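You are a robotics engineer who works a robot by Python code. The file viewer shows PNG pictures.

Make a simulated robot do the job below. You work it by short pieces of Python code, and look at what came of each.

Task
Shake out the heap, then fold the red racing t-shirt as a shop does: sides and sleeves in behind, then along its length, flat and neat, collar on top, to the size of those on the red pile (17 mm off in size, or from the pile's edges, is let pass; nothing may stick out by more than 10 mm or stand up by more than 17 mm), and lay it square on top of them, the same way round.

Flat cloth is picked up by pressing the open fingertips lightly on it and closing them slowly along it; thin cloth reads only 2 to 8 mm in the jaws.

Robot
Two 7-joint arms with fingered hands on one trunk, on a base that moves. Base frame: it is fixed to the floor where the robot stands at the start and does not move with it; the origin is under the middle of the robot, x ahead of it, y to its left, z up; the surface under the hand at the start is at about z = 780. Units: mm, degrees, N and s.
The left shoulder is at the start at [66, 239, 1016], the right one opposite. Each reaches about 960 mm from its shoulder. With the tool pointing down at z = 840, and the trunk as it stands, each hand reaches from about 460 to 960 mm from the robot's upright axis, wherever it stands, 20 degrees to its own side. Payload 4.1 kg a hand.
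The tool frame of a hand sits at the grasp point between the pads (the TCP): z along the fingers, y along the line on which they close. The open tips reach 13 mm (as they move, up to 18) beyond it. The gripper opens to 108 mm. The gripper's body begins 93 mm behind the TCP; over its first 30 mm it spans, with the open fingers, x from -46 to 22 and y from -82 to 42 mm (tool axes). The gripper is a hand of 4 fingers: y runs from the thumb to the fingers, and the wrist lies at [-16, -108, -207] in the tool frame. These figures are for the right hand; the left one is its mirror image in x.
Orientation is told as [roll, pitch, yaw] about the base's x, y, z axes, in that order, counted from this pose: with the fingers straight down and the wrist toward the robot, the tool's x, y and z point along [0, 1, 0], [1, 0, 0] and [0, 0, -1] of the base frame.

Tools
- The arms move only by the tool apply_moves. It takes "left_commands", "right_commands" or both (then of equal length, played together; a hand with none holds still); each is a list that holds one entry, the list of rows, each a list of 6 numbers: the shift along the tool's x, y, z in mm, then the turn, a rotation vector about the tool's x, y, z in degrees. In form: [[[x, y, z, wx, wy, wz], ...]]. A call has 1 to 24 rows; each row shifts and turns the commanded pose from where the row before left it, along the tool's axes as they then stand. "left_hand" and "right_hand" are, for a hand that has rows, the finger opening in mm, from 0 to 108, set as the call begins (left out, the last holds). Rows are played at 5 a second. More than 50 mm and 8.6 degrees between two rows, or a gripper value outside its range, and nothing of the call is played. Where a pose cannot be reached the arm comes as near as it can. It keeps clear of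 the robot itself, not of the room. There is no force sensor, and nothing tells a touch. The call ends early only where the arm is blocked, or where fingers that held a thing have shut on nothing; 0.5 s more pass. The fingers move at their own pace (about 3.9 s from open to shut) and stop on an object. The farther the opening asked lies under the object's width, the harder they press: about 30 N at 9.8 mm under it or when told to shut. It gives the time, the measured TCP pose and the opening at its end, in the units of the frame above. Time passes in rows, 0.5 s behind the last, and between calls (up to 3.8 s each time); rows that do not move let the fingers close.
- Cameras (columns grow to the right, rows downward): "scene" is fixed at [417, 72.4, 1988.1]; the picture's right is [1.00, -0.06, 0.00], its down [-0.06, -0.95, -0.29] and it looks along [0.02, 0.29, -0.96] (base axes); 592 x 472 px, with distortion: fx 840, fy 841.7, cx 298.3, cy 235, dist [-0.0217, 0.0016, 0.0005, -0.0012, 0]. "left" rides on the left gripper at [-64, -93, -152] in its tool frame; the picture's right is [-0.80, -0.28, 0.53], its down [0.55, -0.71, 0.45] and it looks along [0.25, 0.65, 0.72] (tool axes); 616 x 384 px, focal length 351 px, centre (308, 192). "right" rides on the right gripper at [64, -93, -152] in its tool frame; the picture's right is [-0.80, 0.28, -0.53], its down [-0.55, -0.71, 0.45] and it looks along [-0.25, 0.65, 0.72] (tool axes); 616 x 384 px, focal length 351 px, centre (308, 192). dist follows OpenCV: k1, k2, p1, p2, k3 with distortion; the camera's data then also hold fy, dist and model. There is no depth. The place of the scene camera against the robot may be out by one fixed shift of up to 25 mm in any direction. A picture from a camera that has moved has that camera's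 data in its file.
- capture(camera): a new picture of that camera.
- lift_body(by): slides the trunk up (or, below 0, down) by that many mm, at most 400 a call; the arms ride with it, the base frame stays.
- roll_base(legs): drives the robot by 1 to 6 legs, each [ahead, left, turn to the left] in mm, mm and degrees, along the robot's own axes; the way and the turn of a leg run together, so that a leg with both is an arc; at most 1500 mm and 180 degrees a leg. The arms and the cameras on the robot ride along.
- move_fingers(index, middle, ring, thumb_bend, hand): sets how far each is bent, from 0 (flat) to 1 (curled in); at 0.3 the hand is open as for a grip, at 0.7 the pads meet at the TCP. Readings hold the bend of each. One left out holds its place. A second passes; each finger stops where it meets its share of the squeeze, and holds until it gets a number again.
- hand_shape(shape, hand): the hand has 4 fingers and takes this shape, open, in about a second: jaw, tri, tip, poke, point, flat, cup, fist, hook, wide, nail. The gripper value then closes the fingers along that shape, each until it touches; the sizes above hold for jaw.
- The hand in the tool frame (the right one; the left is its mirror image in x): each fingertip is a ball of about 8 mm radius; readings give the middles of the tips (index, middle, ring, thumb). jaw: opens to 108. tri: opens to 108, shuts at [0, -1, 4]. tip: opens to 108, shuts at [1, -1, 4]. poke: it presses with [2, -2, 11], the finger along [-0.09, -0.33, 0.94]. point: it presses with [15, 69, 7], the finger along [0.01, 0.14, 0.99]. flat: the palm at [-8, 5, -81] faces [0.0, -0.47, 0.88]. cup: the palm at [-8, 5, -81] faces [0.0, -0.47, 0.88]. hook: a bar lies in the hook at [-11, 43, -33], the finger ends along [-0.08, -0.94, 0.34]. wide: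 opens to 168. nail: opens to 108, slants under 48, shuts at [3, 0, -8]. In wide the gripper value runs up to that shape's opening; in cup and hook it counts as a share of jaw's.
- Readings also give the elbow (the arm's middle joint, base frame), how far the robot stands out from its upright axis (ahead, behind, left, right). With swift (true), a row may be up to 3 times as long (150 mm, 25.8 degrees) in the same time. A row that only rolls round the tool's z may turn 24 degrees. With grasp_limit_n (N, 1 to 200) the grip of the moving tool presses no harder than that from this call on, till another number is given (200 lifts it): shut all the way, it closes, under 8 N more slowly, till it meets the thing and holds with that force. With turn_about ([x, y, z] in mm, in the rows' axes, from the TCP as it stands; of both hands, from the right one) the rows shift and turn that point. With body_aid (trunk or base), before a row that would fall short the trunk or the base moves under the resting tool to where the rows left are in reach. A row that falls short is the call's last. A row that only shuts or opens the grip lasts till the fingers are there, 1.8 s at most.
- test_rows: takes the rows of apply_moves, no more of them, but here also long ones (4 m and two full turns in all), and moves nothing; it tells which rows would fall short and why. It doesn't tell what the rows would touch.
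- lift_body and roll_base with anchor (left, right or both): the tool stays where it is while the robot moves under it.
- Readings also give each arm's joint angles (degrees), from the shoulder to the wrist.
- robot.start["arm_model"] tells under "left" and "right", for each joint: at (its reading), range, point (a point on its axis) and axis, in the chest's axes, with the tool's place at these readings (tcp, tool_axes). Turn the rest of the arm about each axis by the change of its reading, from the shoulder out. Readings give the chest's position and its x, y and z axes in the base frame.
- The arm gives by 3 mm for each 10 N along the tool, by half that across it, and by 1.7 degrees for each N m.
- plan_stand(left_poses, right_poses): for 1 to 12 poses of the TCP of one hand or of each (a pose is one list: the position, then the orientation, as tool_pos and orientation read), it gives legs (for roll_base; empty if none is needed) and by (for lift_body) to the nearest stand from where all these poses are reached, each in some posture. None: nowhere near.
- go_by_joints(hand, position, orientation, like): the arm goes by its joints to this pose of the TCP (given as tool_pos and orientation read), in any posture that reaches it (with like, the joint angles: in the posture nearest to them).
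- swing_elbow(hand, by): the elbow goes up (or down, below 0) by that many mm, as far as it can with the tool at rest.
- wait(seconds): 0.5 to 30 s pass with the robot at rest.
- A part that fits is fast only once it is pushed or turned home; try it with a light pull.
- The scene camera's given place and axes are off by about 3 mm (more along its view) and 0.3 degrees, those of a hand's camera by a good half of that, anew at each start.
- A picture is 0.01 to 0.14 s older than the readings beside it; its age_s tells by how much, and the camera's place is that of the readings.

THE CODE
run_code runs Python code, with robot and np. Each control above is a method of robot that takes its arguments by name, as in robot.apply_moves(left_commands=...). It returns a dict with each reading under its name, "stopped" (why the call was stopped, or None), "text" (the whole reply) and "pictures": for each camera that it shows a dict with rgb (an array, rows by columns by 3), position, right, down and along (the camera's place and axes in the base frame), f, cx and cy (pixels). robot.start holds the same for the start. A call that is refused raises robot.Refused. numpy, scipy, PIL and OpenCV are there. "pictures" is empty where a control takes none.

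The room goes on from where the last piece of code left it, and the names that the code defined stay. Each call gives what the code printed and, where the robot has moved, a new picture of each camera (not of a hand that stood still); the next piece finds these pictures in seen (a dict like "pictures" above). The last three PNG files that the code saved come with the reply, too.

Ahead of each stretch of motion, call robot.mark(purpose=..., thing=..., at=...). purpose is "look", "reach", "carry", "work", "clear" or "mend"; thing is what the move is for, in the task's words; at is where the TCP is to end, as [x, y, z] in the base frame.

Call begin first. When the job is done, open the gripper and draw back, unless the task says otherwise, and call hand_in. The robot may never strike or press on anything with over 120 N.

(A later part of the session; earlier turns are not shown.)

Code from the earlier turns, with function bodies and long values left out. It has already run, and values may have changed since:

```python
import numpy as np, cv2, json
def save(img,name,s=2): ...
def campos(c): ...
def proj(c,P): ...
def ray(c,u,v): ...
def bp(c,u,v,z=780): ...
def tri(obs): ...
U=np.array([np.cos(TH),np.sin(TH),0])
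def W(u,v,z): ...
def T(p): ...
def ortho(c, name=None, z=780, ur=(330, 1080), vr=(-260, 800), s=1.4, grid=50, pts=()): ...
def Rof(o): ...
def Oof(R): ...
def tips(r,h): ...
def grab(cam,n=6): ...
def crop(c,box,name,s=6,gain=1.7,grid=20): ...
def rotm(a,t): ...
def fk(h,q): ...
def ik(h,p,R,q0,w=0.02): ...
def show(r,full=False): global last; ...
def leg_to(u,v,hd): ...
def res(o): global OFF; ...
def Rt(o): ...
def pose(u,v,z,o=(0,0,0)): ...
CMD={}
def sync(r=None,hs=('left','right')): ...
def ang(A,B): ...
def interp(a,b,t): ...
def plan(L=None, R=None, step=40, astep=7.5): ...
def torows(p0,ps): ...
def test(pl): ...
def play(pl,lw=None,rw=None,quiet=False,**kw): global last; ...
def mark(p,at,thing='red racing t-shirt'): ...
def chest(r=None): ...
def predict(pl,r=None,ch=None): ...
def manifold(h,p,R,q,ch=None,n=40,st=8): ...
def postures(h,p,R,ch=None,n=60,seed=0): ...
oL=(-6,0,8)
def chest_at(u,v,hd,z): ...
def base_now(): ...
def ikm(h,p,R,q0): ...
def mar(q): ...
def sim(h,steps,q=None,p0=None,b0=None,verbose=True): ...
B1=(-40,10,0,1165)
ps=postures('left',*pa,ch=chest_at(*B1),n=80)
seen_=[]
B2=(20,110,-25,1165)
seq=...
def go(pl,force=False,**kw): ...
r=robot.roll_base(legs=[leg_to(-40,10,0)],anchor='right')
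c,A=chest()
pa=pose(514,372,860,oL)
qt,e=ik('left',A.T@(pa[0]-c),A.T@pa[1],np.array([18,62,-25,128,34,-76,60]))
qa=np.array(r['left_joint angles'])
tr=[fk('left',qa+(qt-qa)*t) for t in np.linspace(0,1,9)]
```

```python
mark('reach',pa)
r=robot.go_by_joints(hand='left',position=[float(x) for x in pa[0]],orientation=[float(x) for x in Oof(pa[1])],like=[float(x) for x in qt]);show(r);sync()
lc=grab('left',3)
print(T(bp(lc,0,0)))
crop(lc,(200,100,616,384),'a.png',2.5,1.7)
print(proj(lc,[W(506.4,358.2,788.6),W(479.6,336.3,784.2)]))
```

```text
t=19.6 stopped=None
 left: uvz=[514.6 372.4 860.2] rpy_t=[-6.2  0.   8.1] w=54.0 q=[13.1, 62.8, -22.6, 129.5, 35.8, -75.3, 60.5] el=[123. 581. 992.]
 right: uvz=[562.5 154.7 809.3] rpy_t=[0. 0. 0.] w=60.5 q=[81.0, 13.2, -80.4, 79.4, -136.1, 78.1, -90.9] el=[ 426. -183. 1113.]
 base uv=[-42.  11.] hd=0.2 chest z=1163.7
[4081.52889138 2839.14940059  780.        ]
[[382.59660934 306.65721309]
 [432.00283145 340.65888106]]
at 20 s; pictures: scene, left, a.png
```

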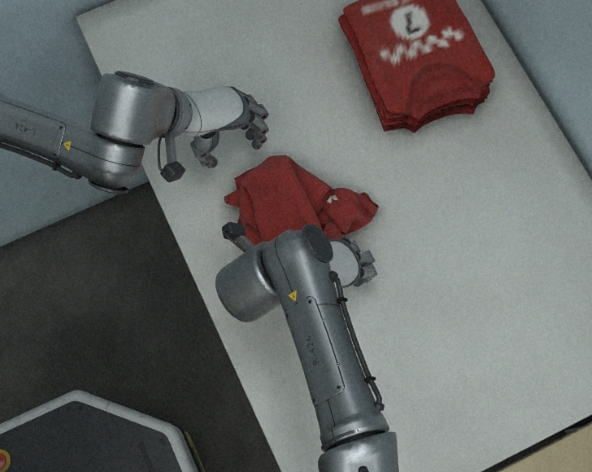

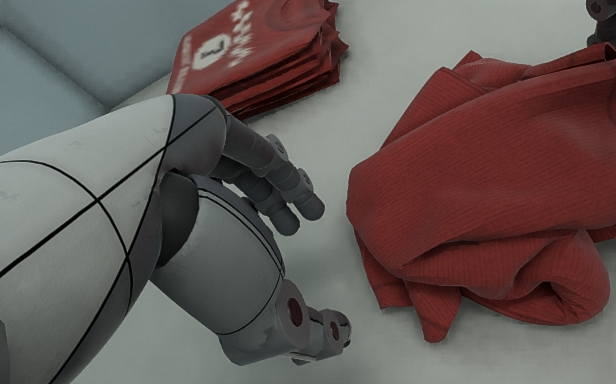

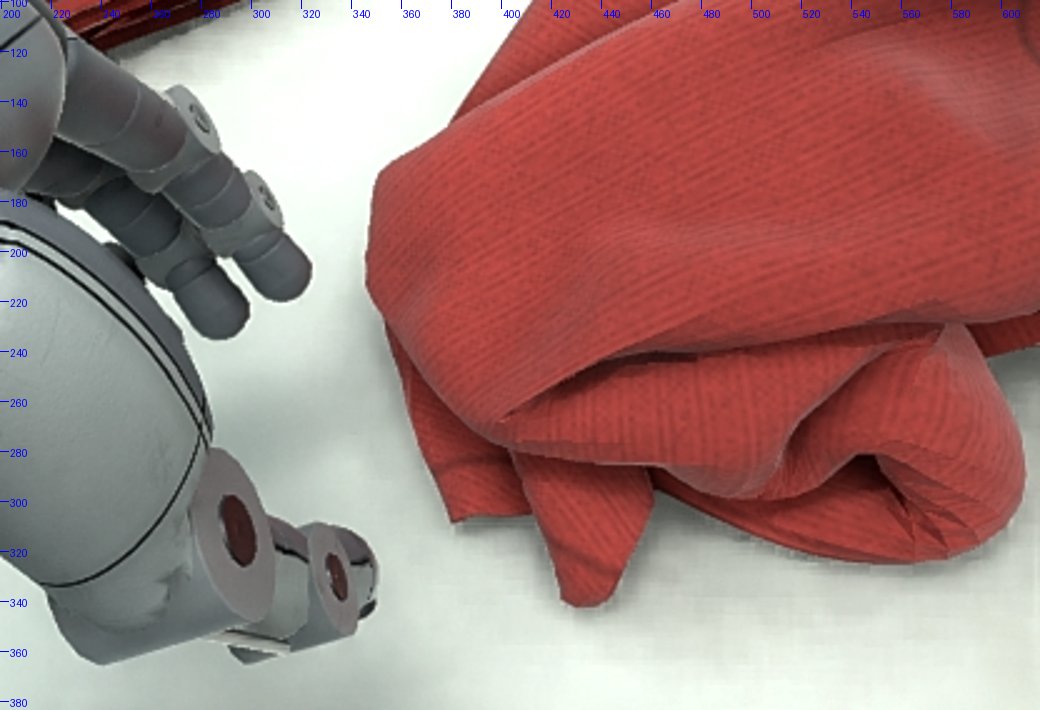

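```python
pl=plan([pose(513,368,810,oL),pose(513,354,801,oL),pose(513,353,793,oL)],
        [pose(563,157,803),pose(563,158,798),pose(563,158,793)],step=[25,14,8])
mark('reach',pose(513,353,793))
r=go(pl)
for h in ['left','right']: print(h,[T(p).round(1).tolist() for p in tips(r,h)],r[h+'_bend'])
```

```text
t=21.6 stopped=None
 left: uvz=[512.1 353.4 793.4] rpy_t=[-5.8 -0.3  8.1] w=54.0 q=[10.3, 56.0, -28.3, 125.1, 25.3, -71.7, 60.2] el=[114. 556. 948.]
 right: uvz=[562.8 158.8 793.3] rpy_t=[-0.  -0.1 -0. ] w=60.5 q=[80.1, 11.8, -81.3, 77.5, -137.2, 76.9, -90.6] el=[ 424. -177. 1104.]
 base uv=[-42.  11.] hd=0.2 chest z=1163.8
 err {'left': [-0.9, 0.4, 0.4], 'right': [-0.2, 0.8, 0.3]}
left [[547.2, 348.5, 790.6], [545.6, 367.7, 788.1], [543.1, 384.8, 790.6], [477.5, 351.9, 790.7]] [0.5, 0.5, 0.5, 0.51]
right [[601.0, 166.7, 790.0], [600.9, 148.5, 789.0], [600.4, 131.4, 793.2], [525.0, 154.2, 790.3]] [0.47, 0.48, 0.48, 0.48]
at 22 s; pictures: scene, right, left
```

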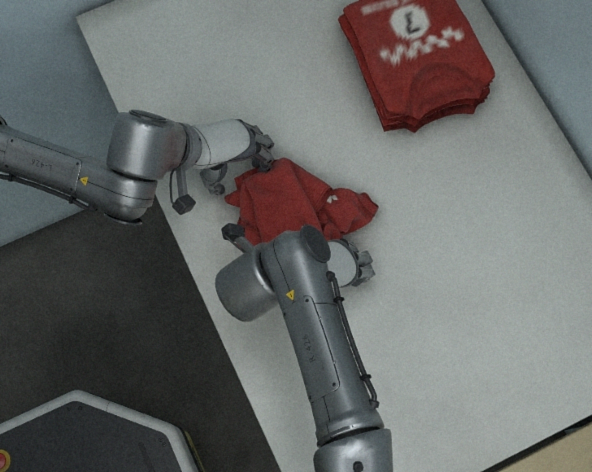

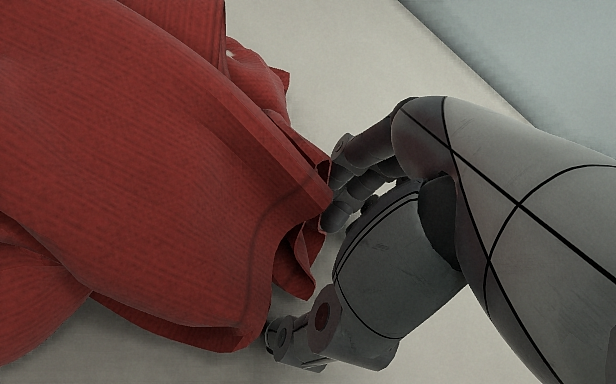

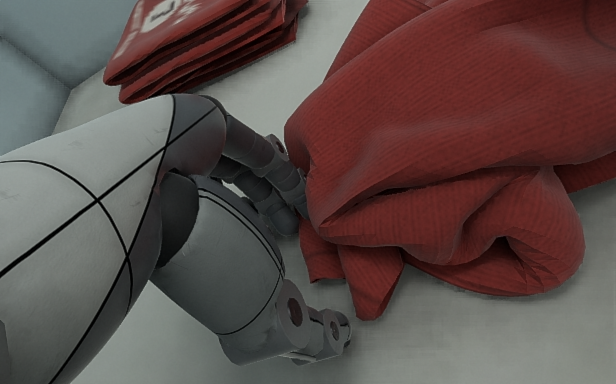

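```python
mark('reach',pose(513,353,791.5))
pl={'left':[pose(513,353,791.5,oL)]*11,'right':[pose(563,158,792.5)]*11}
r=play(pl,lw=0,rw=0)
for h in ['left','right']: print(h,[T(p).round(1).tolist() for p in tips(r,h)],r[h+'_bend'])
lc=grab('left',3);rc=grab('right',3)
crop(lc,(220,140,460,384),'a.png',4,1.9);crop(rc,(180,120,420,364),'b.png',4,1.9)
```

```text
t=24.3 stopped=None
 left: uvz=[512.3 353.3 793.4] rpy_t=[-5.8 -0.2  8. ] w=0.0 q=[10.4, 56.0, -28.3, 125.0, 25.5, -71.7, 60.1] el=[114. 556. 948.]
 right: uvz=[562.7 157.8 793.8] rpy_t=[-0.  -0.1 -0. ] w=0.0 q=[80.0, 11.9, -81.3, 77.6, -137.1, 76.9, -90.6] el=[ 424. -177. 1104.]
 base uv=[-42.  11.] hd=0.2 chest z=1163.8
 err {'left': [-0.7, 0.3, 1.9], 'right': [-0.3, -0.2, 1.3]}
left [[518.3, 342.1, 789.3], [516.3, 364.0, 788.6], [508.7, 380.5, 790.6], [502.1, 350.7, 789.2]] [0.68, 0.7, 0.72, 0.7]
right [[567.6, 166.9, 788.5], [564.4, 147.5, 789.1], [563.3, 130.9, 792.4], [551.5, 158.0, 790.5]] [0.69, 0.71, 0.71, 0.68]
at 25 s; pictures: scene, right, left, a.png, b.png
```

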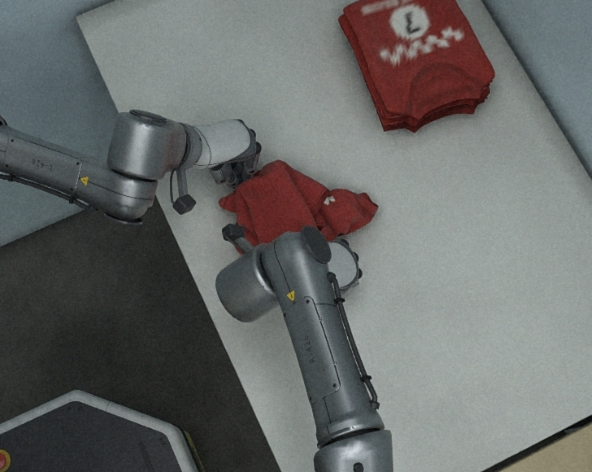

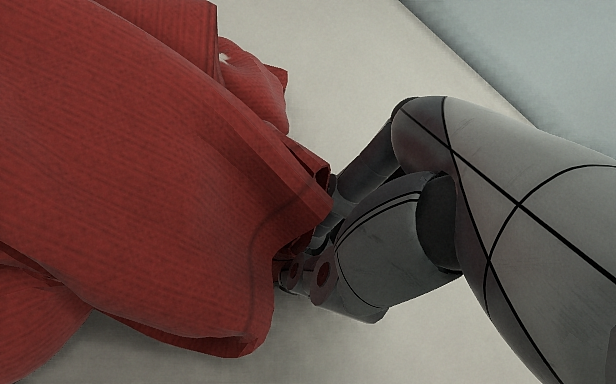

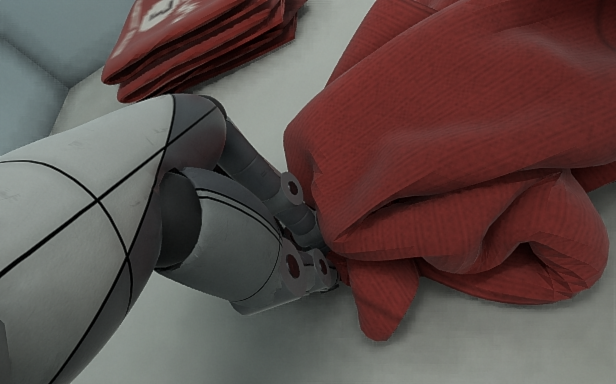

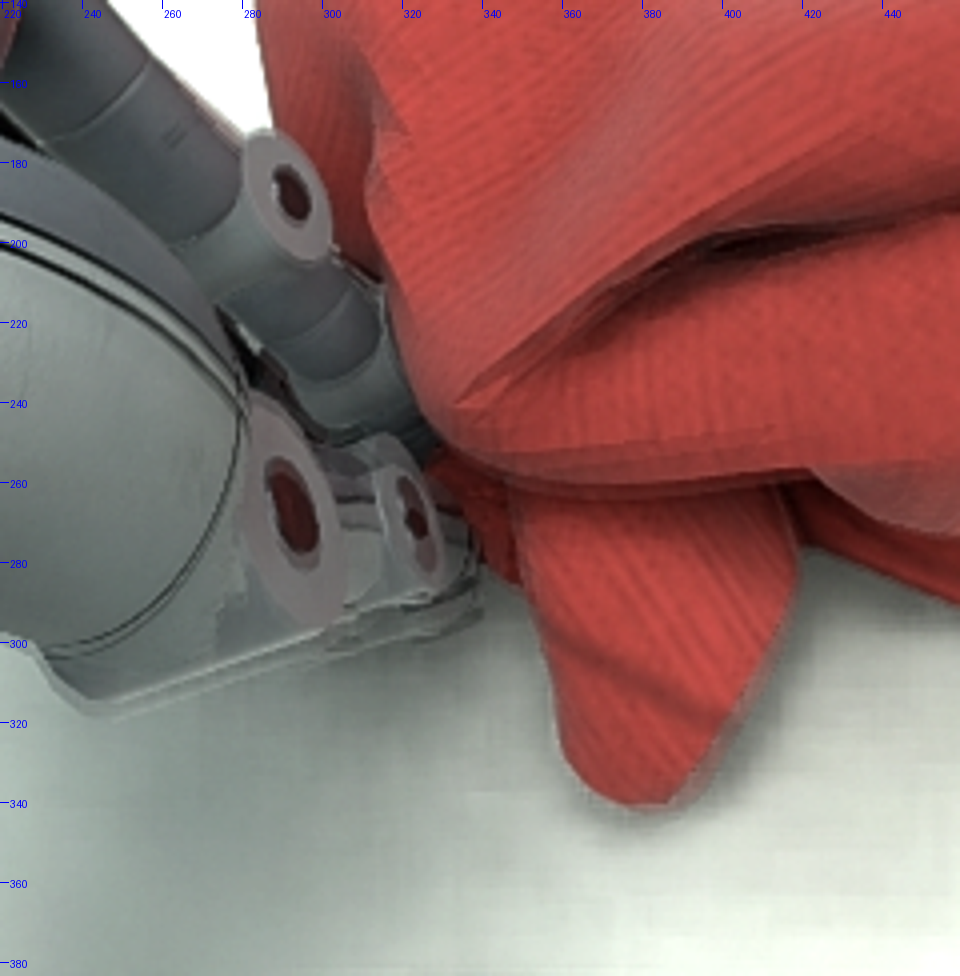

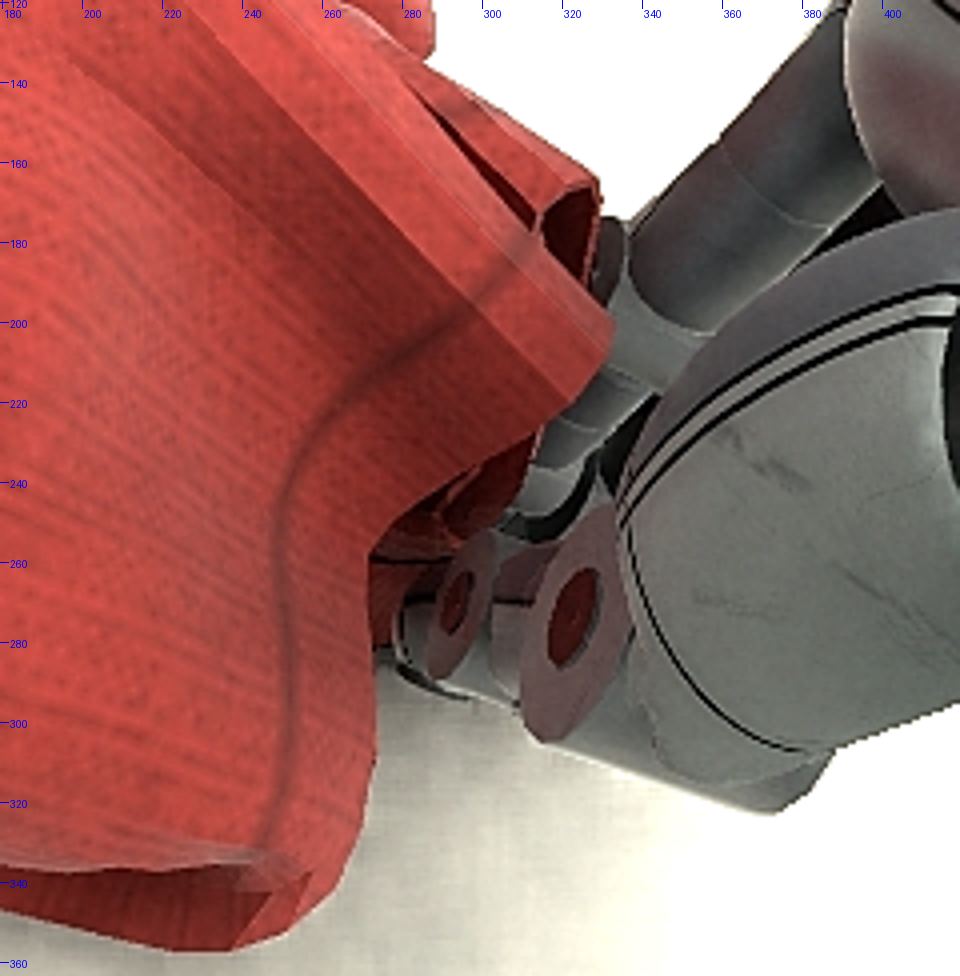

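```python
pl=plan([pose(516,362,815,oL),pose(545,375,900,(0,0,0))],[pose(565,148,815),pose(580,90,900)],step=[12,25])
mark('work',pose(545,375,900))
r=go(pl)
```

```text
t=28.0 stopped=None
 left: uvz=[544.6 373.7 899.4] rpy_t=[ 0.   0.1 -0.1] w=0.0 q=[22.6, 64.9, -24.8, 126.8, 42.5, -78.2, 51.0] el=[ 165.  582. 1021.]
 right: uvz=[580.2  90.1 900. ] rpy_t=[0. 0. 0.] w=0.0 q=[86.0, 25.8, -76.4, 89.7, -128.3, 81.0, -95.1] el=[ 433. -254. 1173.]
 base uv=[-42.  11.] hd=0.2 chest z=1163.4
 err {'left': [-0.4, -1.3, -0.6], 'right': [0.2, 0.1, 0.0]}
at 28 s; pictures: scene, right, left
```

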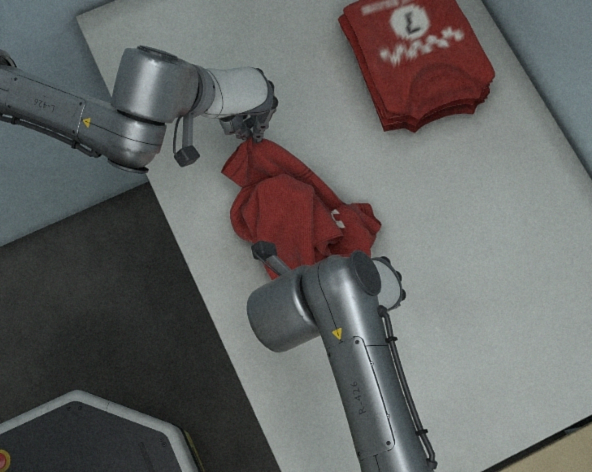

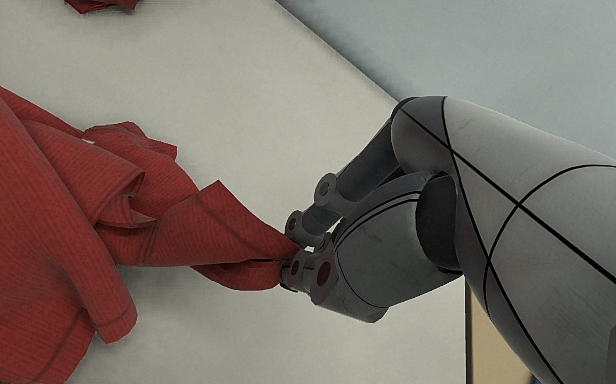

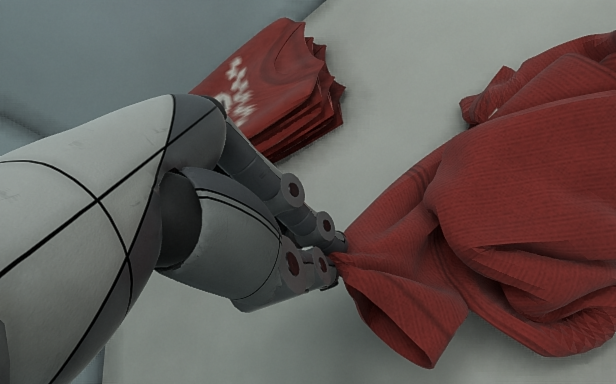

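```python
pl=plan([pose(630,320,1050,(0,-12,0)),pose(640,280,1230,(0,-30,0))],[pose(640,-20,1050,(0,-12,0)),pose(640,-90,1230,(0,-30,0))],step=35)
predict(pl)
mark('work',pose(640,280,1230))
r=go(pl)
```

```text
left q [ 60.  59. -25. 123.  38. -90.  55.] elbow [ 316.  518. 1128.] vmax 577.0 zmin 1025.0 err 0.0
right q [ 102.   60.  -66.  106. -128.   79. -108.] elbow [ 345. -424. 1332.] vmax -270.0 zmin 1187.0 err 0.0
t=31.9 stopped=None
 left: uvz=[ 638.8  277.2 1229.7] rpy_t=[  0.4 -29.9  -0.6] w=0.0 q=[60.0, 58.7, -24.6, 124.2, 38.0, -90.4, 54.9] el=[ 316.  517. 1129.]
 right: uvz=[ 639.2  -89.9 1229.6] rpy_t=[  0.  -30.   -0.1] w=0.0 q=[102.5, 59.9, -65.3, 106.9, -127.9, 79.8, -107.5] el=[ 342. -425. 1334.]
 base uv=[-42.  11.] hd=0.2 chest z=1163.2
 err {'left': [-1.2, -2.8, -0.3], 'right': [-0.8, 0.1, -0.4]}
at 32 s; pictures: scene, right, left
```

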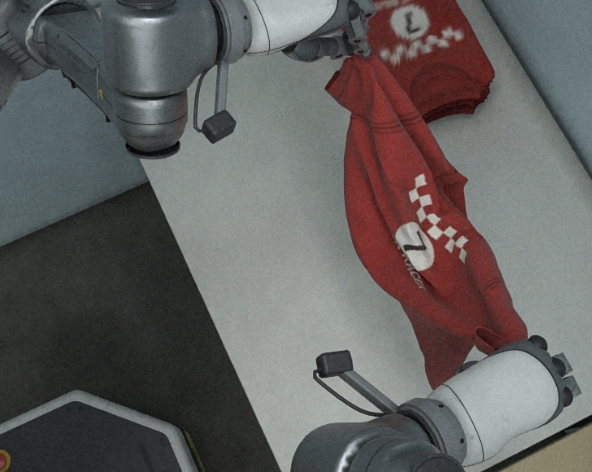

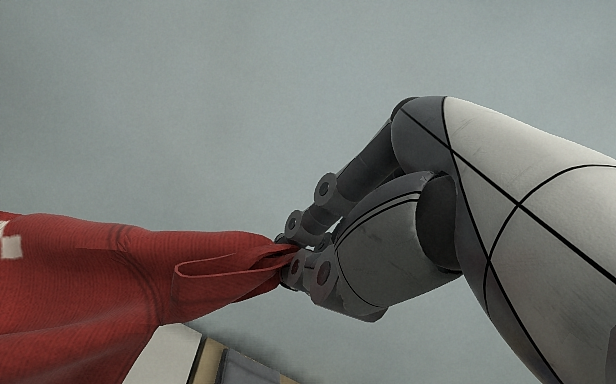

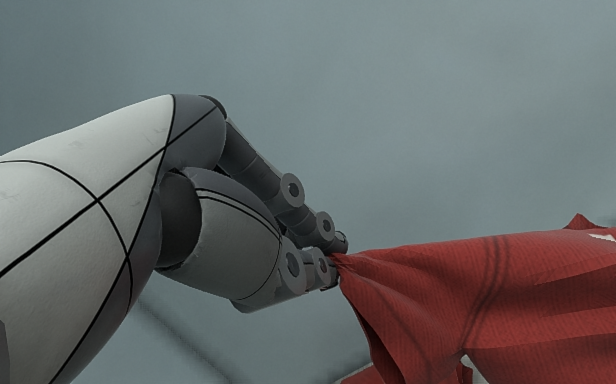

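```python
sc=grab('scene',6);lc=grab('left',3);rc=grab('right',3)
crop(sc,(300,20,592,420),'a.png',3.2,1.7);crop(lc,(300,180,616,384),'b.png',3.5,1.9);crop(rc,(0,180,330,384),'c.png',3.5,1.7)
print(proj(sc,[CMD['left'][0],CMD['right'][0]]))
```

```text
[[352.49950611  36.72739606]
 [534.14925601 364.57572428]]
at 34 s; pictures: a.png, b.png, c.png
```

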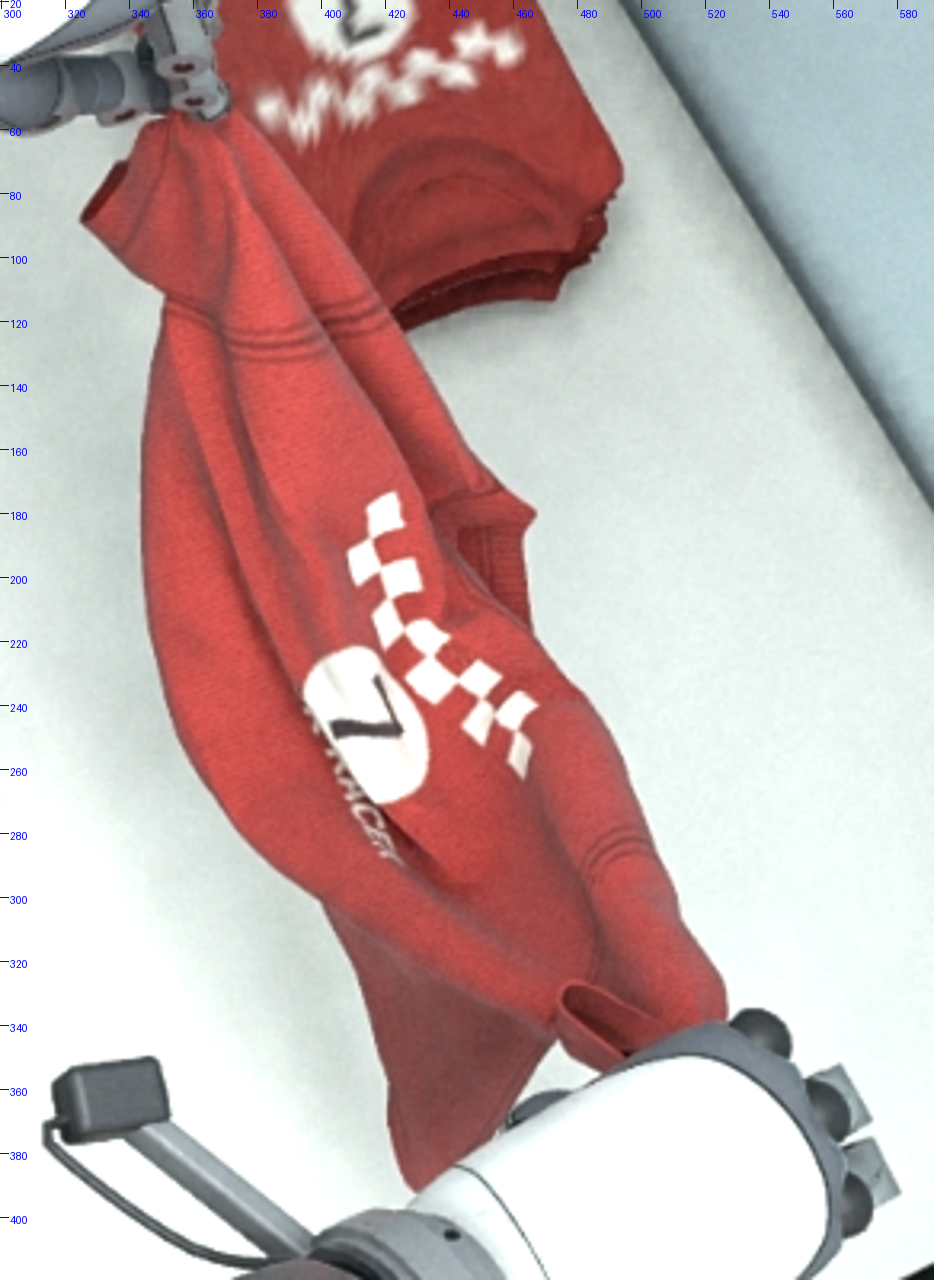

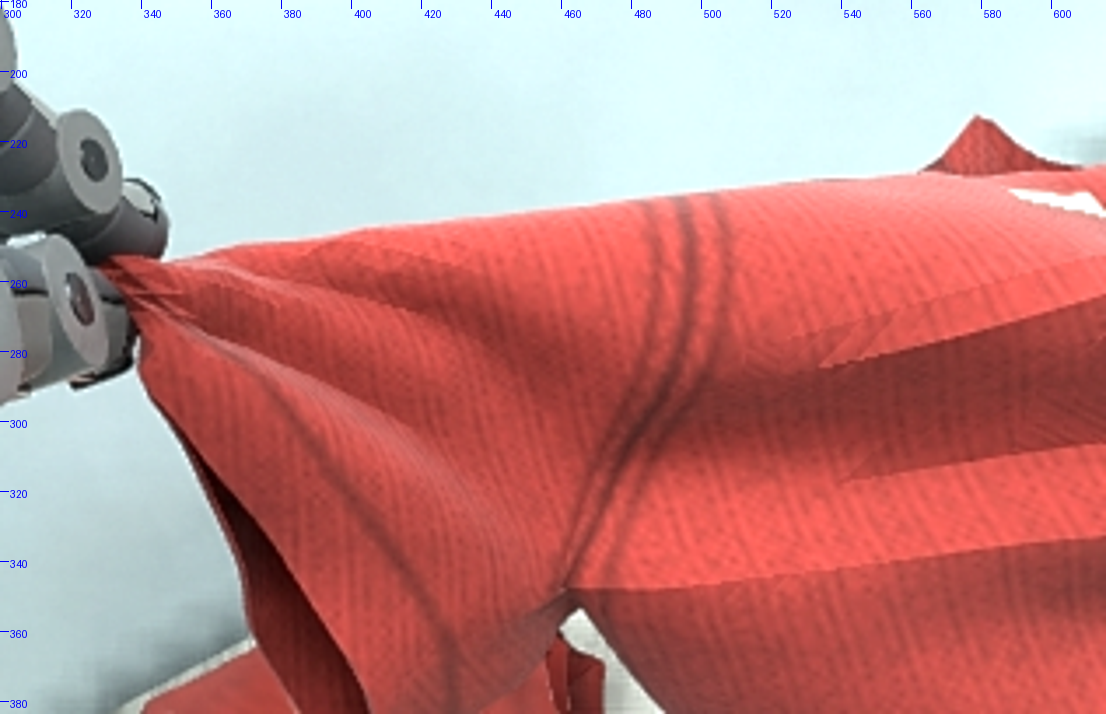

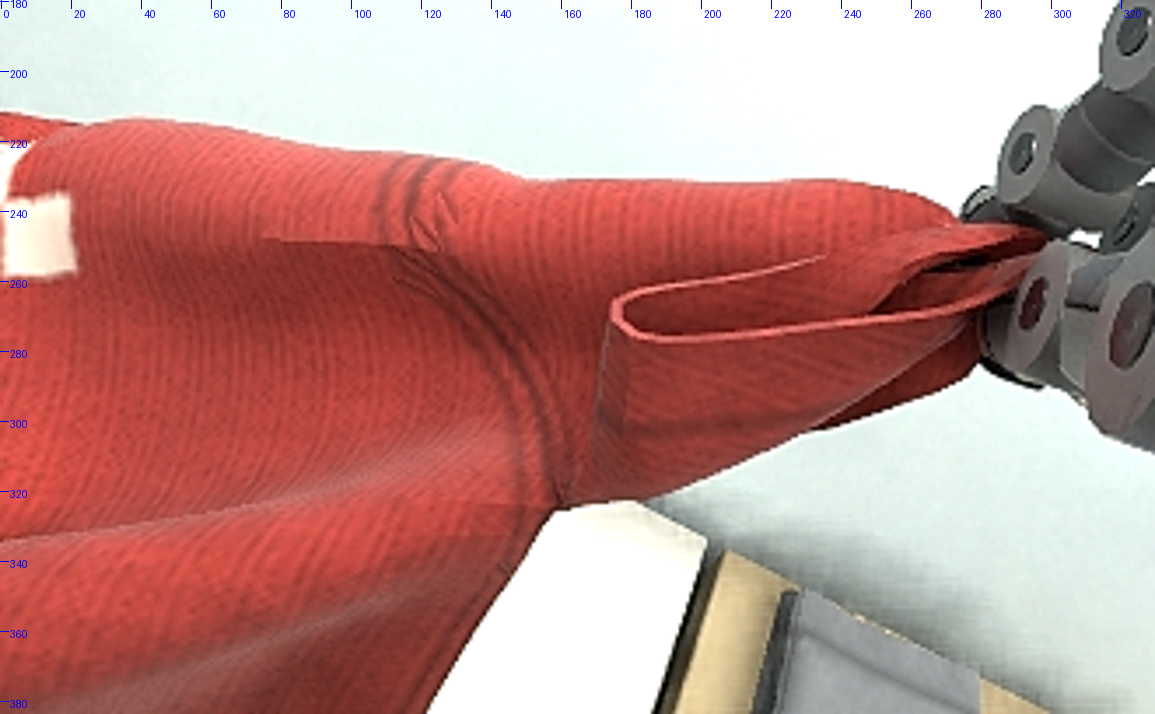

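```python
F={'armL':[(sc,351,112),(lc,461,349)],'colL':[(sc,467,180),(lc,579,213)],'chkL':[(sc,422,173),(lc,588,234)],
'chkR':[(sc,464,263),(rc,21,257)],'armR':[(sc,474,341),(rc,160,324)],'seamL':[(sc,398,120),(lc,495,236)],'seamR':[(sc,497,285),(rc,125,224)]}
for k,ob in F.items():
    X,e=tri(ob);print(k,T(X).round(1),np.round(e,1).tolist())
for z in [800,850,900,950]: print(z,T(bp(sc,429,391,z)).round(0))
```

```text
armL [ 623.5  239.3 1147.7] [[-0.0, -1.3], [2.9, 0.3]]
colL [ 716.4  125.3 1105.2] [[0.5, -1.6], [3.2, 0.4]]
chkL [ 664.8  145.7 1135. ] [[0.4, -1.2], [2.9, 0.5]]
chkR [ 659.8   36.7 1124.7] [[0.5, 0.5], [-1.4, -0.5]]
armR [ 615.3  -45.  1174.3] [[0.2, 1.1], [-1.5, -1.6]]
seamL [ 654.2  194.  1178. ] [[-0.1, 2.4], [-5.1, -0.5]]
seamR [ 662.4   -3.7 1178.3] [[-0.6, -1.1], [2.0, 1.3]]
800 [623. -55. 800.]
850 [614. -56. 850.]
900 [604. -58. 900.]
950 [595. -60. 950.]
at 34 s; pictures: none, as the robot has not moved
```

```python
o=(0,-38,0)
mark('work',pose(630,295,1300))
r=go(plan([pose(630,295,1300,o)],[pose(630,-115,1300,o)],step=35),quiet=True)
offs=[(35,45),(-25,-35),(35,45),(-25,-35),(35,45),(-25,-35),(0,0),(0,0)]
pl={'left':[pose(630+a,295,1300+b,o) for a,b in offs],'right':[pose(630+a,-115,1300+b,o) for a,b in offs]}
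r=go(pl,swift=True)
```

```text
t=38.5 stopped=None
 left: uvz=[ 630.5  292.5 1298.7] rpy_t=[  0.3 -38.   -0.5] w=0.0 q=[63.0, 62.0, -21.6, 124.3, 37.4, -87.6, 54.0] el=[ 309.  527. 1155.]
 right: uvz=[ 631.  -115.3 1298.8] rpy_t=[ -0.1 -37.8   0.1] w=0.0 q=[105.5, 65.1, -62.5, 108.8, -129.3, 78.8, -109.7] el=[ 314. -447. 1352.]
 base uv=[-42.  11.] hd=0.2 chest z=1163.1
 err {'left': [0.5, -2.5, -1.3], 'right': [1.0, -0.3, -1.2]}
at 39 s; pictures: scene, right, left
```

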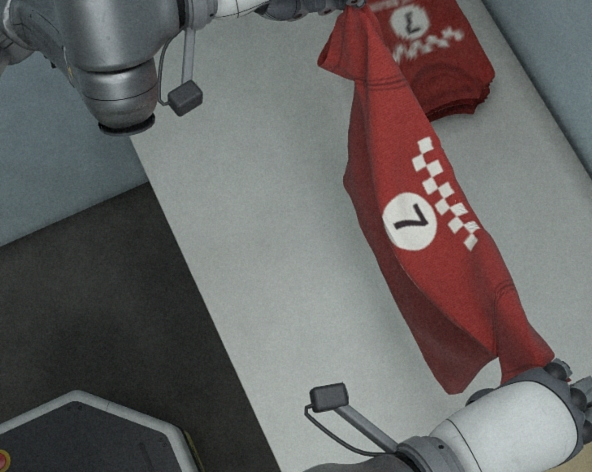

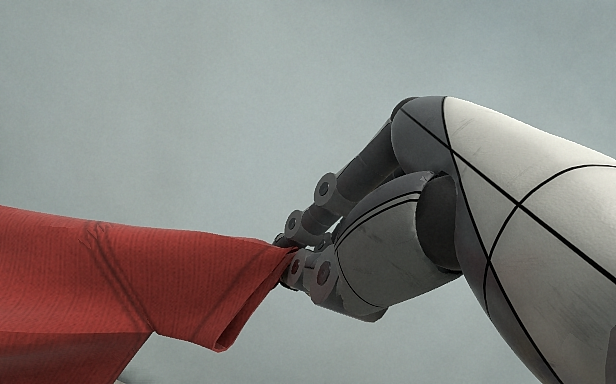

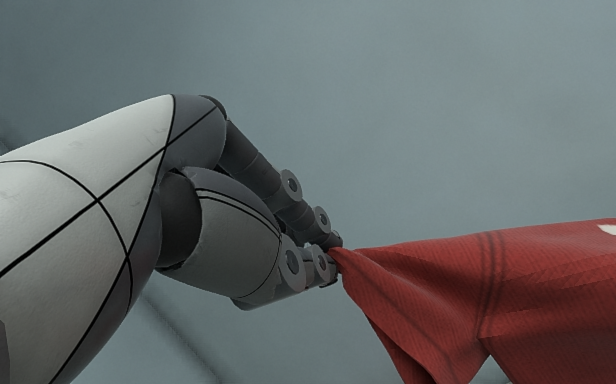

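```python
def pair(uc,vc,z,a,half,oL_,oR_):
    d=np.array([-np.sin(np.radians(a)),np.cos(np.radians(a))])*half
    return pose(uc+d[0],vc+d[1],z,oL_),pose(uc-d[0],vc-d[1],z,oR_)
def laypath(yl,yr,uc=645):
    w=[pair(635,20,1260,-30,205,(0,-32,yl/3),(0,-32,yr/3)),pair(640,-80,1215,-60,205,(0,-26,yl*2/3),(0,-26,yr*2/3)),pair(uc,-170,1170,-90,205,(0,-20,yl),(0,-20,yr)),
       pair(uc,0,1000,-90,205,(0,-10,yl),(0,-10,yr)),pair(uc,225,800,-90,205,(0,0,yl),(0,0,yr))]
    return [x[0] for x in w],[x[1] for x in w]
for b in [(-42,11,0,1165),(-30,60,-15,1165),(-30,130,-25,1165),(0,160,-35,1165)]:
  for yl,yr in [(-45,-30)]:
    L,R=laypath(yl,yr);print(b,yl,yr)
    sim('left',[(None,b)]+[(p,None) for p in L]);sim('right',[(None,b)]+[(p,None) for p in R])
```

```text
(-42, 11, 0, 1165) -45 -30
  l [ 630.  295. 1300.] q [ 62.  62. -22. 123.  37. -87.  54.] el [ 308.  527. 1155.] vmax 527 marg 21 err 0.0
  l [ 738.  198. 1260.] q [ 70.  49. -31. 102.  42. -73.  40.] el [ 372.  450. 1150.] vmax 510 marg 25 err 0.0
  l [ 818.   23. 1215.] q [ 82.  29. -40.  72.  50. -61.  25.] el [ 428.  306. 1177.] vmax 425 marg 44 err 0.0
  l [ 850. -170. 1170.] q [104.   4. -60.  21.  91. -43.  -8.] el [ 398.  100. 1258.] vmax 273 marg 19 err 25.0
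  l [ 850.   -0. 1000.] q [ 94.   7. -53.   9.  94. -52. -33.] el [ 418.  140. 1201.] vmax 148 marg 7 err 16.9
  l [850. 225. 800.] q [ 73.  21. -51.  21.  91. -51. -44.] el [ 420.  279. 1091.] vmax 279 marg 6 err 26.5
  r [ 630. -115. 1300.] q [ 105.   64.  -63.  108. -130.   78. -110.] el [ 314. -445. 1351.] vmax -445 marg 34 err 0.0
  r [ 532. -158. 1260.] q [ 107.   70.  -62.  123. -122.   96.  -98.] el [ 285. -468. 1364.] vmax -454 marg 19 err 0.0
  r [ 462. -183. 1215.] q [ 109.   70.  -63.  132. -114.  109.  -85.] el [ 284. -465. 1368.] vmax -465 marg 6 err 0.0
  r [ 440. -170. 1170.] q [ 112.   62.  -71.  131. -107.  115.  -68.] el [ 313. -424. 1379.] vmax -424 marg 0 err 0.0
  r [ 440.   -0. 1000.] q [ 101.   29.  -81.  116. -113.  113.  -47.] el [ 421. -241. 1279.] vmax -241 marg 0 err 0.0
  r [440. 225. 800.] q [  88.   -7.  -87.   69. -124.   97.  -54.] el [ 383.  -44. 1123.] vmax -44 marg 3 err 0.0
(-30, 60, -15, 1165) -45 -30
  l [ 630.  295. 1300.] q [ 48.  75.  -5. 135.  40. -97.  59.] el [ 372.  552. 1158.] vmax 552 marg 9 err 0.0
  l [ 738.  198. 1260.] q [ 58.  62. -19. 116.  41. -82.  47.] el [ 434.  478. 1136.] vmax 535 marg 13 err 0.0
  l [ 818.   23. 1215.] q [ 71.  43. -32.  90.  44. -71.  34.] el [ 492.  340. 1144.] vmax 452 marg 32 err 0.0
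  l [ 850. -170. 1170.] q [ 88.  20. -40.  48.  57. -57.  11.] el [ 487.  157. 1199.] vmax 310 marg 43 err 0.0
  l [ 850.   -0. 1000.] q [ 67.  35. -38.  68.  59. -61.   6.] el [ 489.  299. 1090.] vmax 299 marg 46 err 0.0
  l [850. 225. 800.] q [ 52.  43. -36.  56.  73. -56. -21.] el [ 450.  386. 1029.] vmax 386 marg 54 err 0.0
  r [ 630. -115. 1300.] q [ 105.   52.  -62.  100. -129.   68. -115.] el [ 258. -420. 1348.] vmax -420 marg 34 err 0.0
  r [ 532. -158. 1260.] q [ 107.   60.  -62.  116. -124.   85. -103.] el [ 218. -451. 1360.] vmax -432 marg 28 err 0.0
  r [ 462. -183. 1215.] q [ 108.   62.  -63.  126. -118.   98.  -92.] el [ 207. -458. 1364.] vmax -455 marg 17 err 0.0
  r [ 440. -170. 1170.] q [ 108.   55.  -66.  126. -114.  109.  -79.] el [ 245. -427. 1359.] vmax -427 marg 6 err 0.0
  r [ 440.   -0. 1000.] q [  99.   21.  -75.  114. -120.  112.  -59.] el [ 368. -262. 1255.] vmax -262 marg 3 err 0.0
  r [440. 225. 800.] q [  87.  -16.  -84.   70. -131.   97.  -62.] el [ 348.  -53. 1106.] vmax -53 marg 4 err 0.0
(-30, 130, -25, 1165) -45 -30
  l [ 630.  295. 1300.] q [  45.   78.   -1.  140.   40. -108.   64.] el [ 435.  564. 1167.] vmax 564 marg 4 err 0.0
  l [ 738.  198. 1260.] q [ 53.  67. -15. 121.  39. -89.  52.] el [ 480.  499. 1138.] vmax 550 marg 8 err 0.0
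  l [ 818.   23. 1215.] q [ 68.  48. -30.  94.  40. -75.  39.] el [ 529.  359. 1137.] vmax 472 marg 27 err 0.0
  l [ 850. -170. 1170.] q [ 85.  26. -39.  52.  51. -59.  17.] el [ 515.  181. 1188.] vmax 328 marg 42 err 0.0
  l [ 850.   -0. 1000.] q [ 61.  42. -36.  75.  54. -63.  15.] el [ 520.  332. 1078.] vmax 332 marg 52 err 0.0
  l [850. 225. 800.] q [ 41.  52. -33.  70.  67. -55.  -7.] el [ 470.  449. 1017.] vmax 449 marg 52 err 0.0
  r [ 630. -115. 1300.] q [ 104.   47.  -62.   91. -126.   57. -124.] el [ 199. -375. 1335.] vmax -375 marg 35 err 0.0
  r [ 532. -158. 1260.] q [ 104.   57.  -62.  109. -124.   73. -112.] el [ 145. -412. 1345.] vmax -389 marg 35 err 0.0
  r [ 462. -183. 1215.] q [ 105.   61.  -63.  120. -120.   85. -101.] el [ 121. -425. 1349.] vmax -419 marg 24 err 0.0
  r [ 440. -170. 1170.] q [ 105.   55.  -66.  121. -118.   97.  -90.] el [ 155. -404. 1347.] vmax -404 marg 18 err 0.0
  r [ 440.   -0. 1000.] q [  99.   23.  -75.  115. -124.  105.  -68.] el [ 301. -268. 1256.] vmax -268 marg 10 err 0.0
  r [440. 225. 800.] q [  87.  -15.  -84.   76. -133.   96.  -65.] el [ 324.  -54. 1104.] vmax -54 marg 8 err 0.0
(0, 160, -35, 1165) -45 -30
  l [ 630.  295. 1300.] q [-53. 102.  86. 144.  51. -93.  83.] el [ 386.  629. 1283.] vmax 629 marg 0 err 9.0
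  l [ 738.  198. 1260.] q [-61. 112.  76. 127.  46. -65.  81.] el [ 429.  580. 1314.] vmax 622 marg 2 err 0.0
  l [ 818.   23. 1215.] q [-66. 138.  70. 100.  54. -42.  77.] el [ 502.  433. 1349.] vmax 555 marg 0 err 0.0
  l [ 850. -170. 1170.] q [-66. 147.  64.  93.  55. -22.  75.] el [ 514.  375. 1353.] vmax 397 marg 0 err 116.3
  l [ 850.   -0. 1000.] q [-66. 147.  41.  94.  56. -10.  76.] el [ 518.  382. 1343.] vmax 382 marg 0 err 100.1
  l [850. 225. 800.] q [-66. 147.  17.  98. 122.   7.   8.] el [ 519.  393. 1337.] vmax 393 marg 0 err 85.9
  r [ 630. -115. 1300.] q [ 105.   40.  -61.   88. -122.   52. -128.] el [ 175. -350. 1333.] vmax -350 marg 35 err 0.0
  r [ 532. -158. 1260.] q [ 105.   51.  -62.  106. -122.   67. -116.] el [ 114. -388. 1342.] vmax -365 marg 38 err 0.0
  r [ 462. -183. 1215.] q [ 105.   56.  -63.  117. -120.   79. -105.] el [  84. -402. 1346.] vmax -396 marg 27 err 0.0
  r [ 440. -170. 1170.] q [ 106.   51.  -66.  119. -119.   91.  -94.] el [ 116. -385. 1347.] vmax -385 marg 24 err 0.0
  r [ 440.   -0. 1000.] q [ 101.   19.  -75.  115. -125.  100.  -71.] el [ 271. -265. 1262.] vmax -265 marg 15 err 0.0
  r [440. 225. 800.] q [  89.  -19.  -86.   80. -133.   94.  -66.] el [ 316.  -52. 1109.] vmax -52 marg 4 err 0.0
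at 39 s; pictures: none, as the robot has not moved
```

```python
for b in [(-30,90,-18,1165),(-30,90,-18,1230),(-50,130,-22,1210)]:
  for yl,yr in [(-45,-10),(-60,-45)]:
    L,R=laypath(yl,yr);print(b,yl,yr)
    ql,a=sim('left',[(None,b)]+[(p,None) for p in L],verbose=False);qr,c=sim('right',[(None,b)]+[(p,None) for p in R],verbose=False)
    print('  L',np.round(a).astype(int).tolist(),ql.round(0));print('  R',np.round(c).astype(int).tolist(),qr.round(0))
```

```text
(-30, 90, -18, 1165) -45 -10
  L [[0, 561, 7], [0, 545, 11], [0, 463, 31], [0, 319, 44], [0, 313, 47], [0, 413, 54]] [ 49.  46. -36.  62.  71. -55. -15.]
  R [[0, -405, 35], [0, -423, 30], [0, -467, 19], [0, -469, 15], [0, -315, 14], [0, -91, 14]] [  85.   -9.  -84.   83. -137.   89.  -76.]
(-30, 90, -18, 1165) -60 -45
  L [[0, 561, 7], [0, 547, 11], [0, 471, 32], [0, 326, 23], [0, 301, 39], [0, 384, 47]] [ 54.  43. -33.  49.  82. -62. -41.]
  R [[0, -405, 35], [0, -414, 29], [0, -422, 11], [0, -382, 0], [0, -231, 0], [0, -24, 2]] [  90.  -18.  -86.   65. -123.  100.  -51.]
(-30, 90, -18, 1230) -45 -10
  L [[0, 572, 3], [0, 556, 7], [0, 475, 28], [0, 330, 44], [0, 314, 47], [0, 390, 50]] [ 48.  41. -39.  52.  73. -49. -22.]
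  R [[0, -414, 29], [0, -431, 24], [0, -473, 13], [0, -473, 10], [0, -315, 10], [0, -91, 12]] [  75.  -11.  -86.   78. -146.   87.  -79.]
(-30, 90, -18, 1230) -60 -45
  L [[0, 572, 3], [0, 558, 7], [0, 484, 28], [0, 340, 37], [0, 298, 44], [0, 358, 31]] [ 55.  36. -33.  33.  84. -58. -53.]
  R [[0, -414, 29], [0, -422, 24], [0, -426, 9], [0, -381, 0], [0, -227, 0], [0, -18, 2]] [  81.  -21.  -89.   59. -131.   97.  -53.]
(-50, 130, -22, 1210) -45 -10
  L [[0, 576, 5], [0, 560, 10], [0, 479, 31], [0, 330, 36], [0, 313, 45], [0, 403, 50]] [ 49.  43. -38.  52.  71. -50. -18.]
  R [[0, -380, 33], [0, -398, 33], [0, -443, 22], [0, -448, 19], [0, -317, 17], [0, -91, 15]] [  78.   -8.  -85.   80. -144.   84.  -83.]
(-50, 130, -22, 1210) -60 -45
  L [[0, 576, 5], [0, 563, 10], [0, 488, 31], [9, 339, 19], [17, 168, 0], [19, 303, 0]] [ 70.  36. -95.  14. 151. -52. -67.]
  R [[0, -380, 33], [0, -391, 32], [0, -407, 18], [0, -374, 3], [0, -238, 0], [0, -24, 1]] [  79.  -18.  -84.   64. -137.  100.  -59.]
at 39 s; pictures: none, as the robot has not moved
```

```python
sc=grab('scene',4);crop(sc,(300,0,592,420),'a.png',2.5,1.7)
mark('carry',pose(696,152,1300))
r=robot.roll_base(legs=[leg_to(-30,90,-18)]);show(r);sync()
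yl,yr=-45,-10
w=[pair(640,-105,1270,-55,205,(0,-28,-32),(0,-28,-14)),pair(645,-160,1230,-90,205,(0,-20,yl),(0,-22,yr))]
pl=plan([x[0] for x in w],[x[1] for x in w],step=30)
predict(pl)
mark('carry',w[-1][0])
r=go(pl)
```

```text
t=42.4 stopped=None
 left: uvz=[ 696.4  147.4 1298.5] rpy_t=[  0.3 -38.  -18.6] w=0.0 q=[63.0, 61.9, -21.6, 124.3, 37.4, -87.6, 54.0] el=[ 464.  470. 1155.]
 right: uvz=[ 570.7 -239.6 1298.5] rpy_t=[ -0.1 -37.9 -17.9] w=0.0 q=[105.5, 65.1, -62.5, 108.9, -129.3, 78.8, -109.7] el=[ 167. -457. 1352.]
 base uv=[-32.  90.] hd=-17.7 chest z=1163.0
left q [ 94.  22. -40.  44.  60. -60.  10.] elbow [ 491.  160. 1241.] vmax 450.0 zmin 1155.0 err 0.0
right q [ 107.   66.  -60.  124. -110.   87. -103.] elbow [ 158. -460. 1361.] vmax -460.0 zmin 1351.0 err 0.0
t=47.2 stopped=None
 left: uvz=[ 850.9 -161.4 1230.5] rpy_t=[ -0.1 -20.1 -45. ] w=0.0 q=[94.2, 22.5, -39.4, 44.8, 58.7, -60.8, 10.5] el=[ 491.  163. 1240.]
 right: uvz=[ 439.  -159.2 1231.3] rpy_t=[  0.3 -21.8 -10.3] w=0.0 q=[107.2, 66.3, -58.4, 124.7, -109.0, 87.4, -103.1] el=[ 156. -458. 1362.]
 base uv=[-32.  90.] hd=-17.7 chest z=1163.0
 err {'left': [0.9, -1.4, 0.5], 'right': [-1.0, 0.8, 1.3]}
at 48 s; pictures: scene, right, left, a.png
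```

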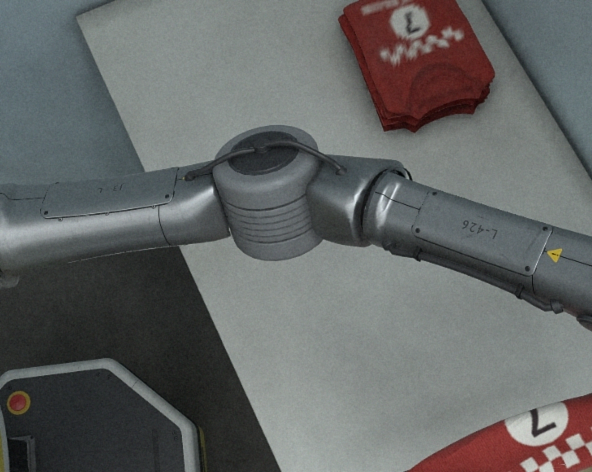

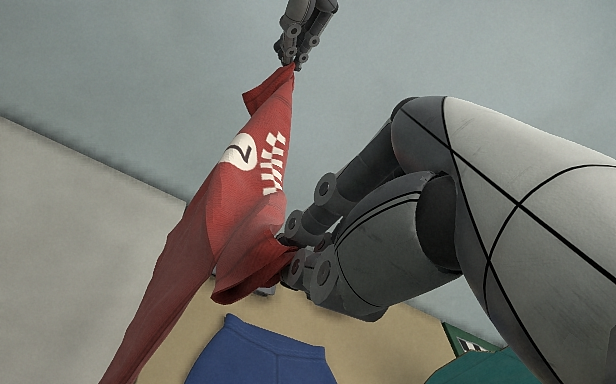

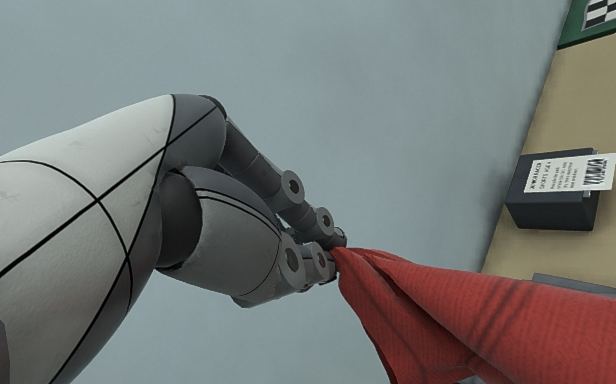

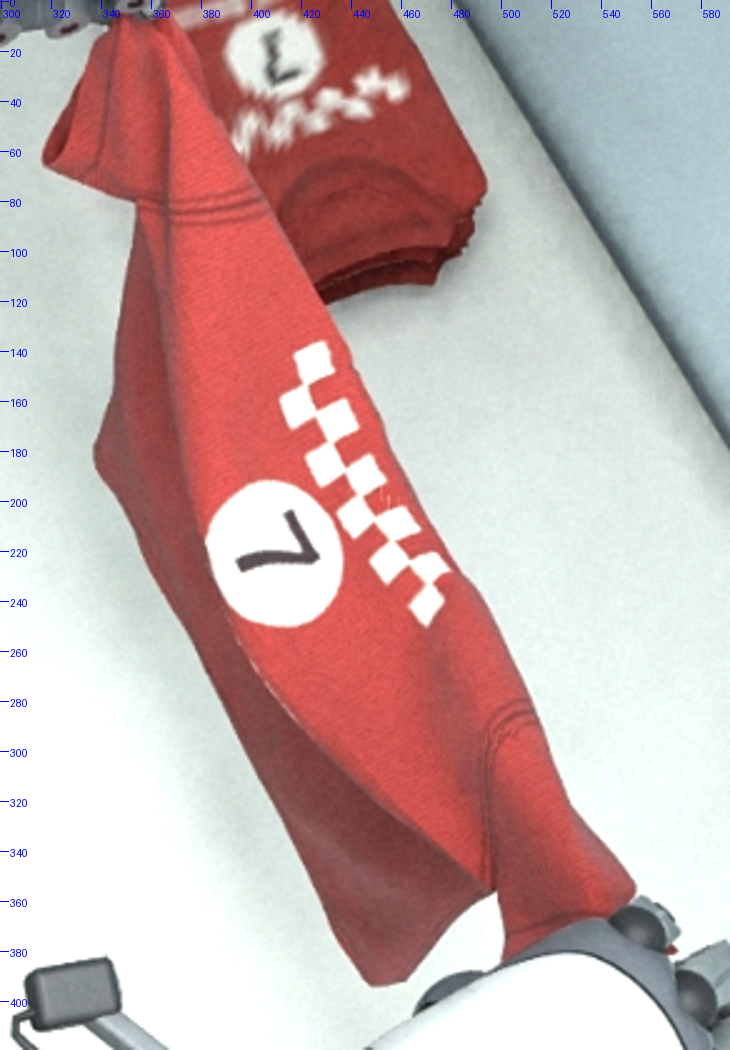

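```python
rc=grab('right',3);crop(rc,(80,40,330,384),'a.png',3.5,1.7)
for px in [(157,262),(168,236),(187,208),(100,383),(222,160)]:
    d=ray(rc,*px);p=campos(rc)
    print(px,[T(p+d*(u-p@U)/(d@U)).round(0).tolist() for u in (520,645,780)])
```

```text
(157, 262) [[520.0, -113.0, 1102.0], [645.0, -137.0, 962.0], [780.0, -163.0, 811.0]]
(168, 236) [[520.0, -108.0, 1134.0], [645.0, -130.0, 1012.0], [780.0, -153.0, 881.0]]
(187, 208) [[520.0, -108.0, 1167.0], [645.0, -130.0, 1065.0], [780.0, -153.0, 955.0]]
(100, 383) [[520.0, -137.0, 893.0], [645.0, -175.0, 629.0], [780.0, -217.0, 344.0]]
(222, 160) [[520.0, -110.0, 1217.0], [645.0, -132.0, 1145.0], [780.0, -157.0, 1067.0]]
at 49 s; pictures: a.png
```

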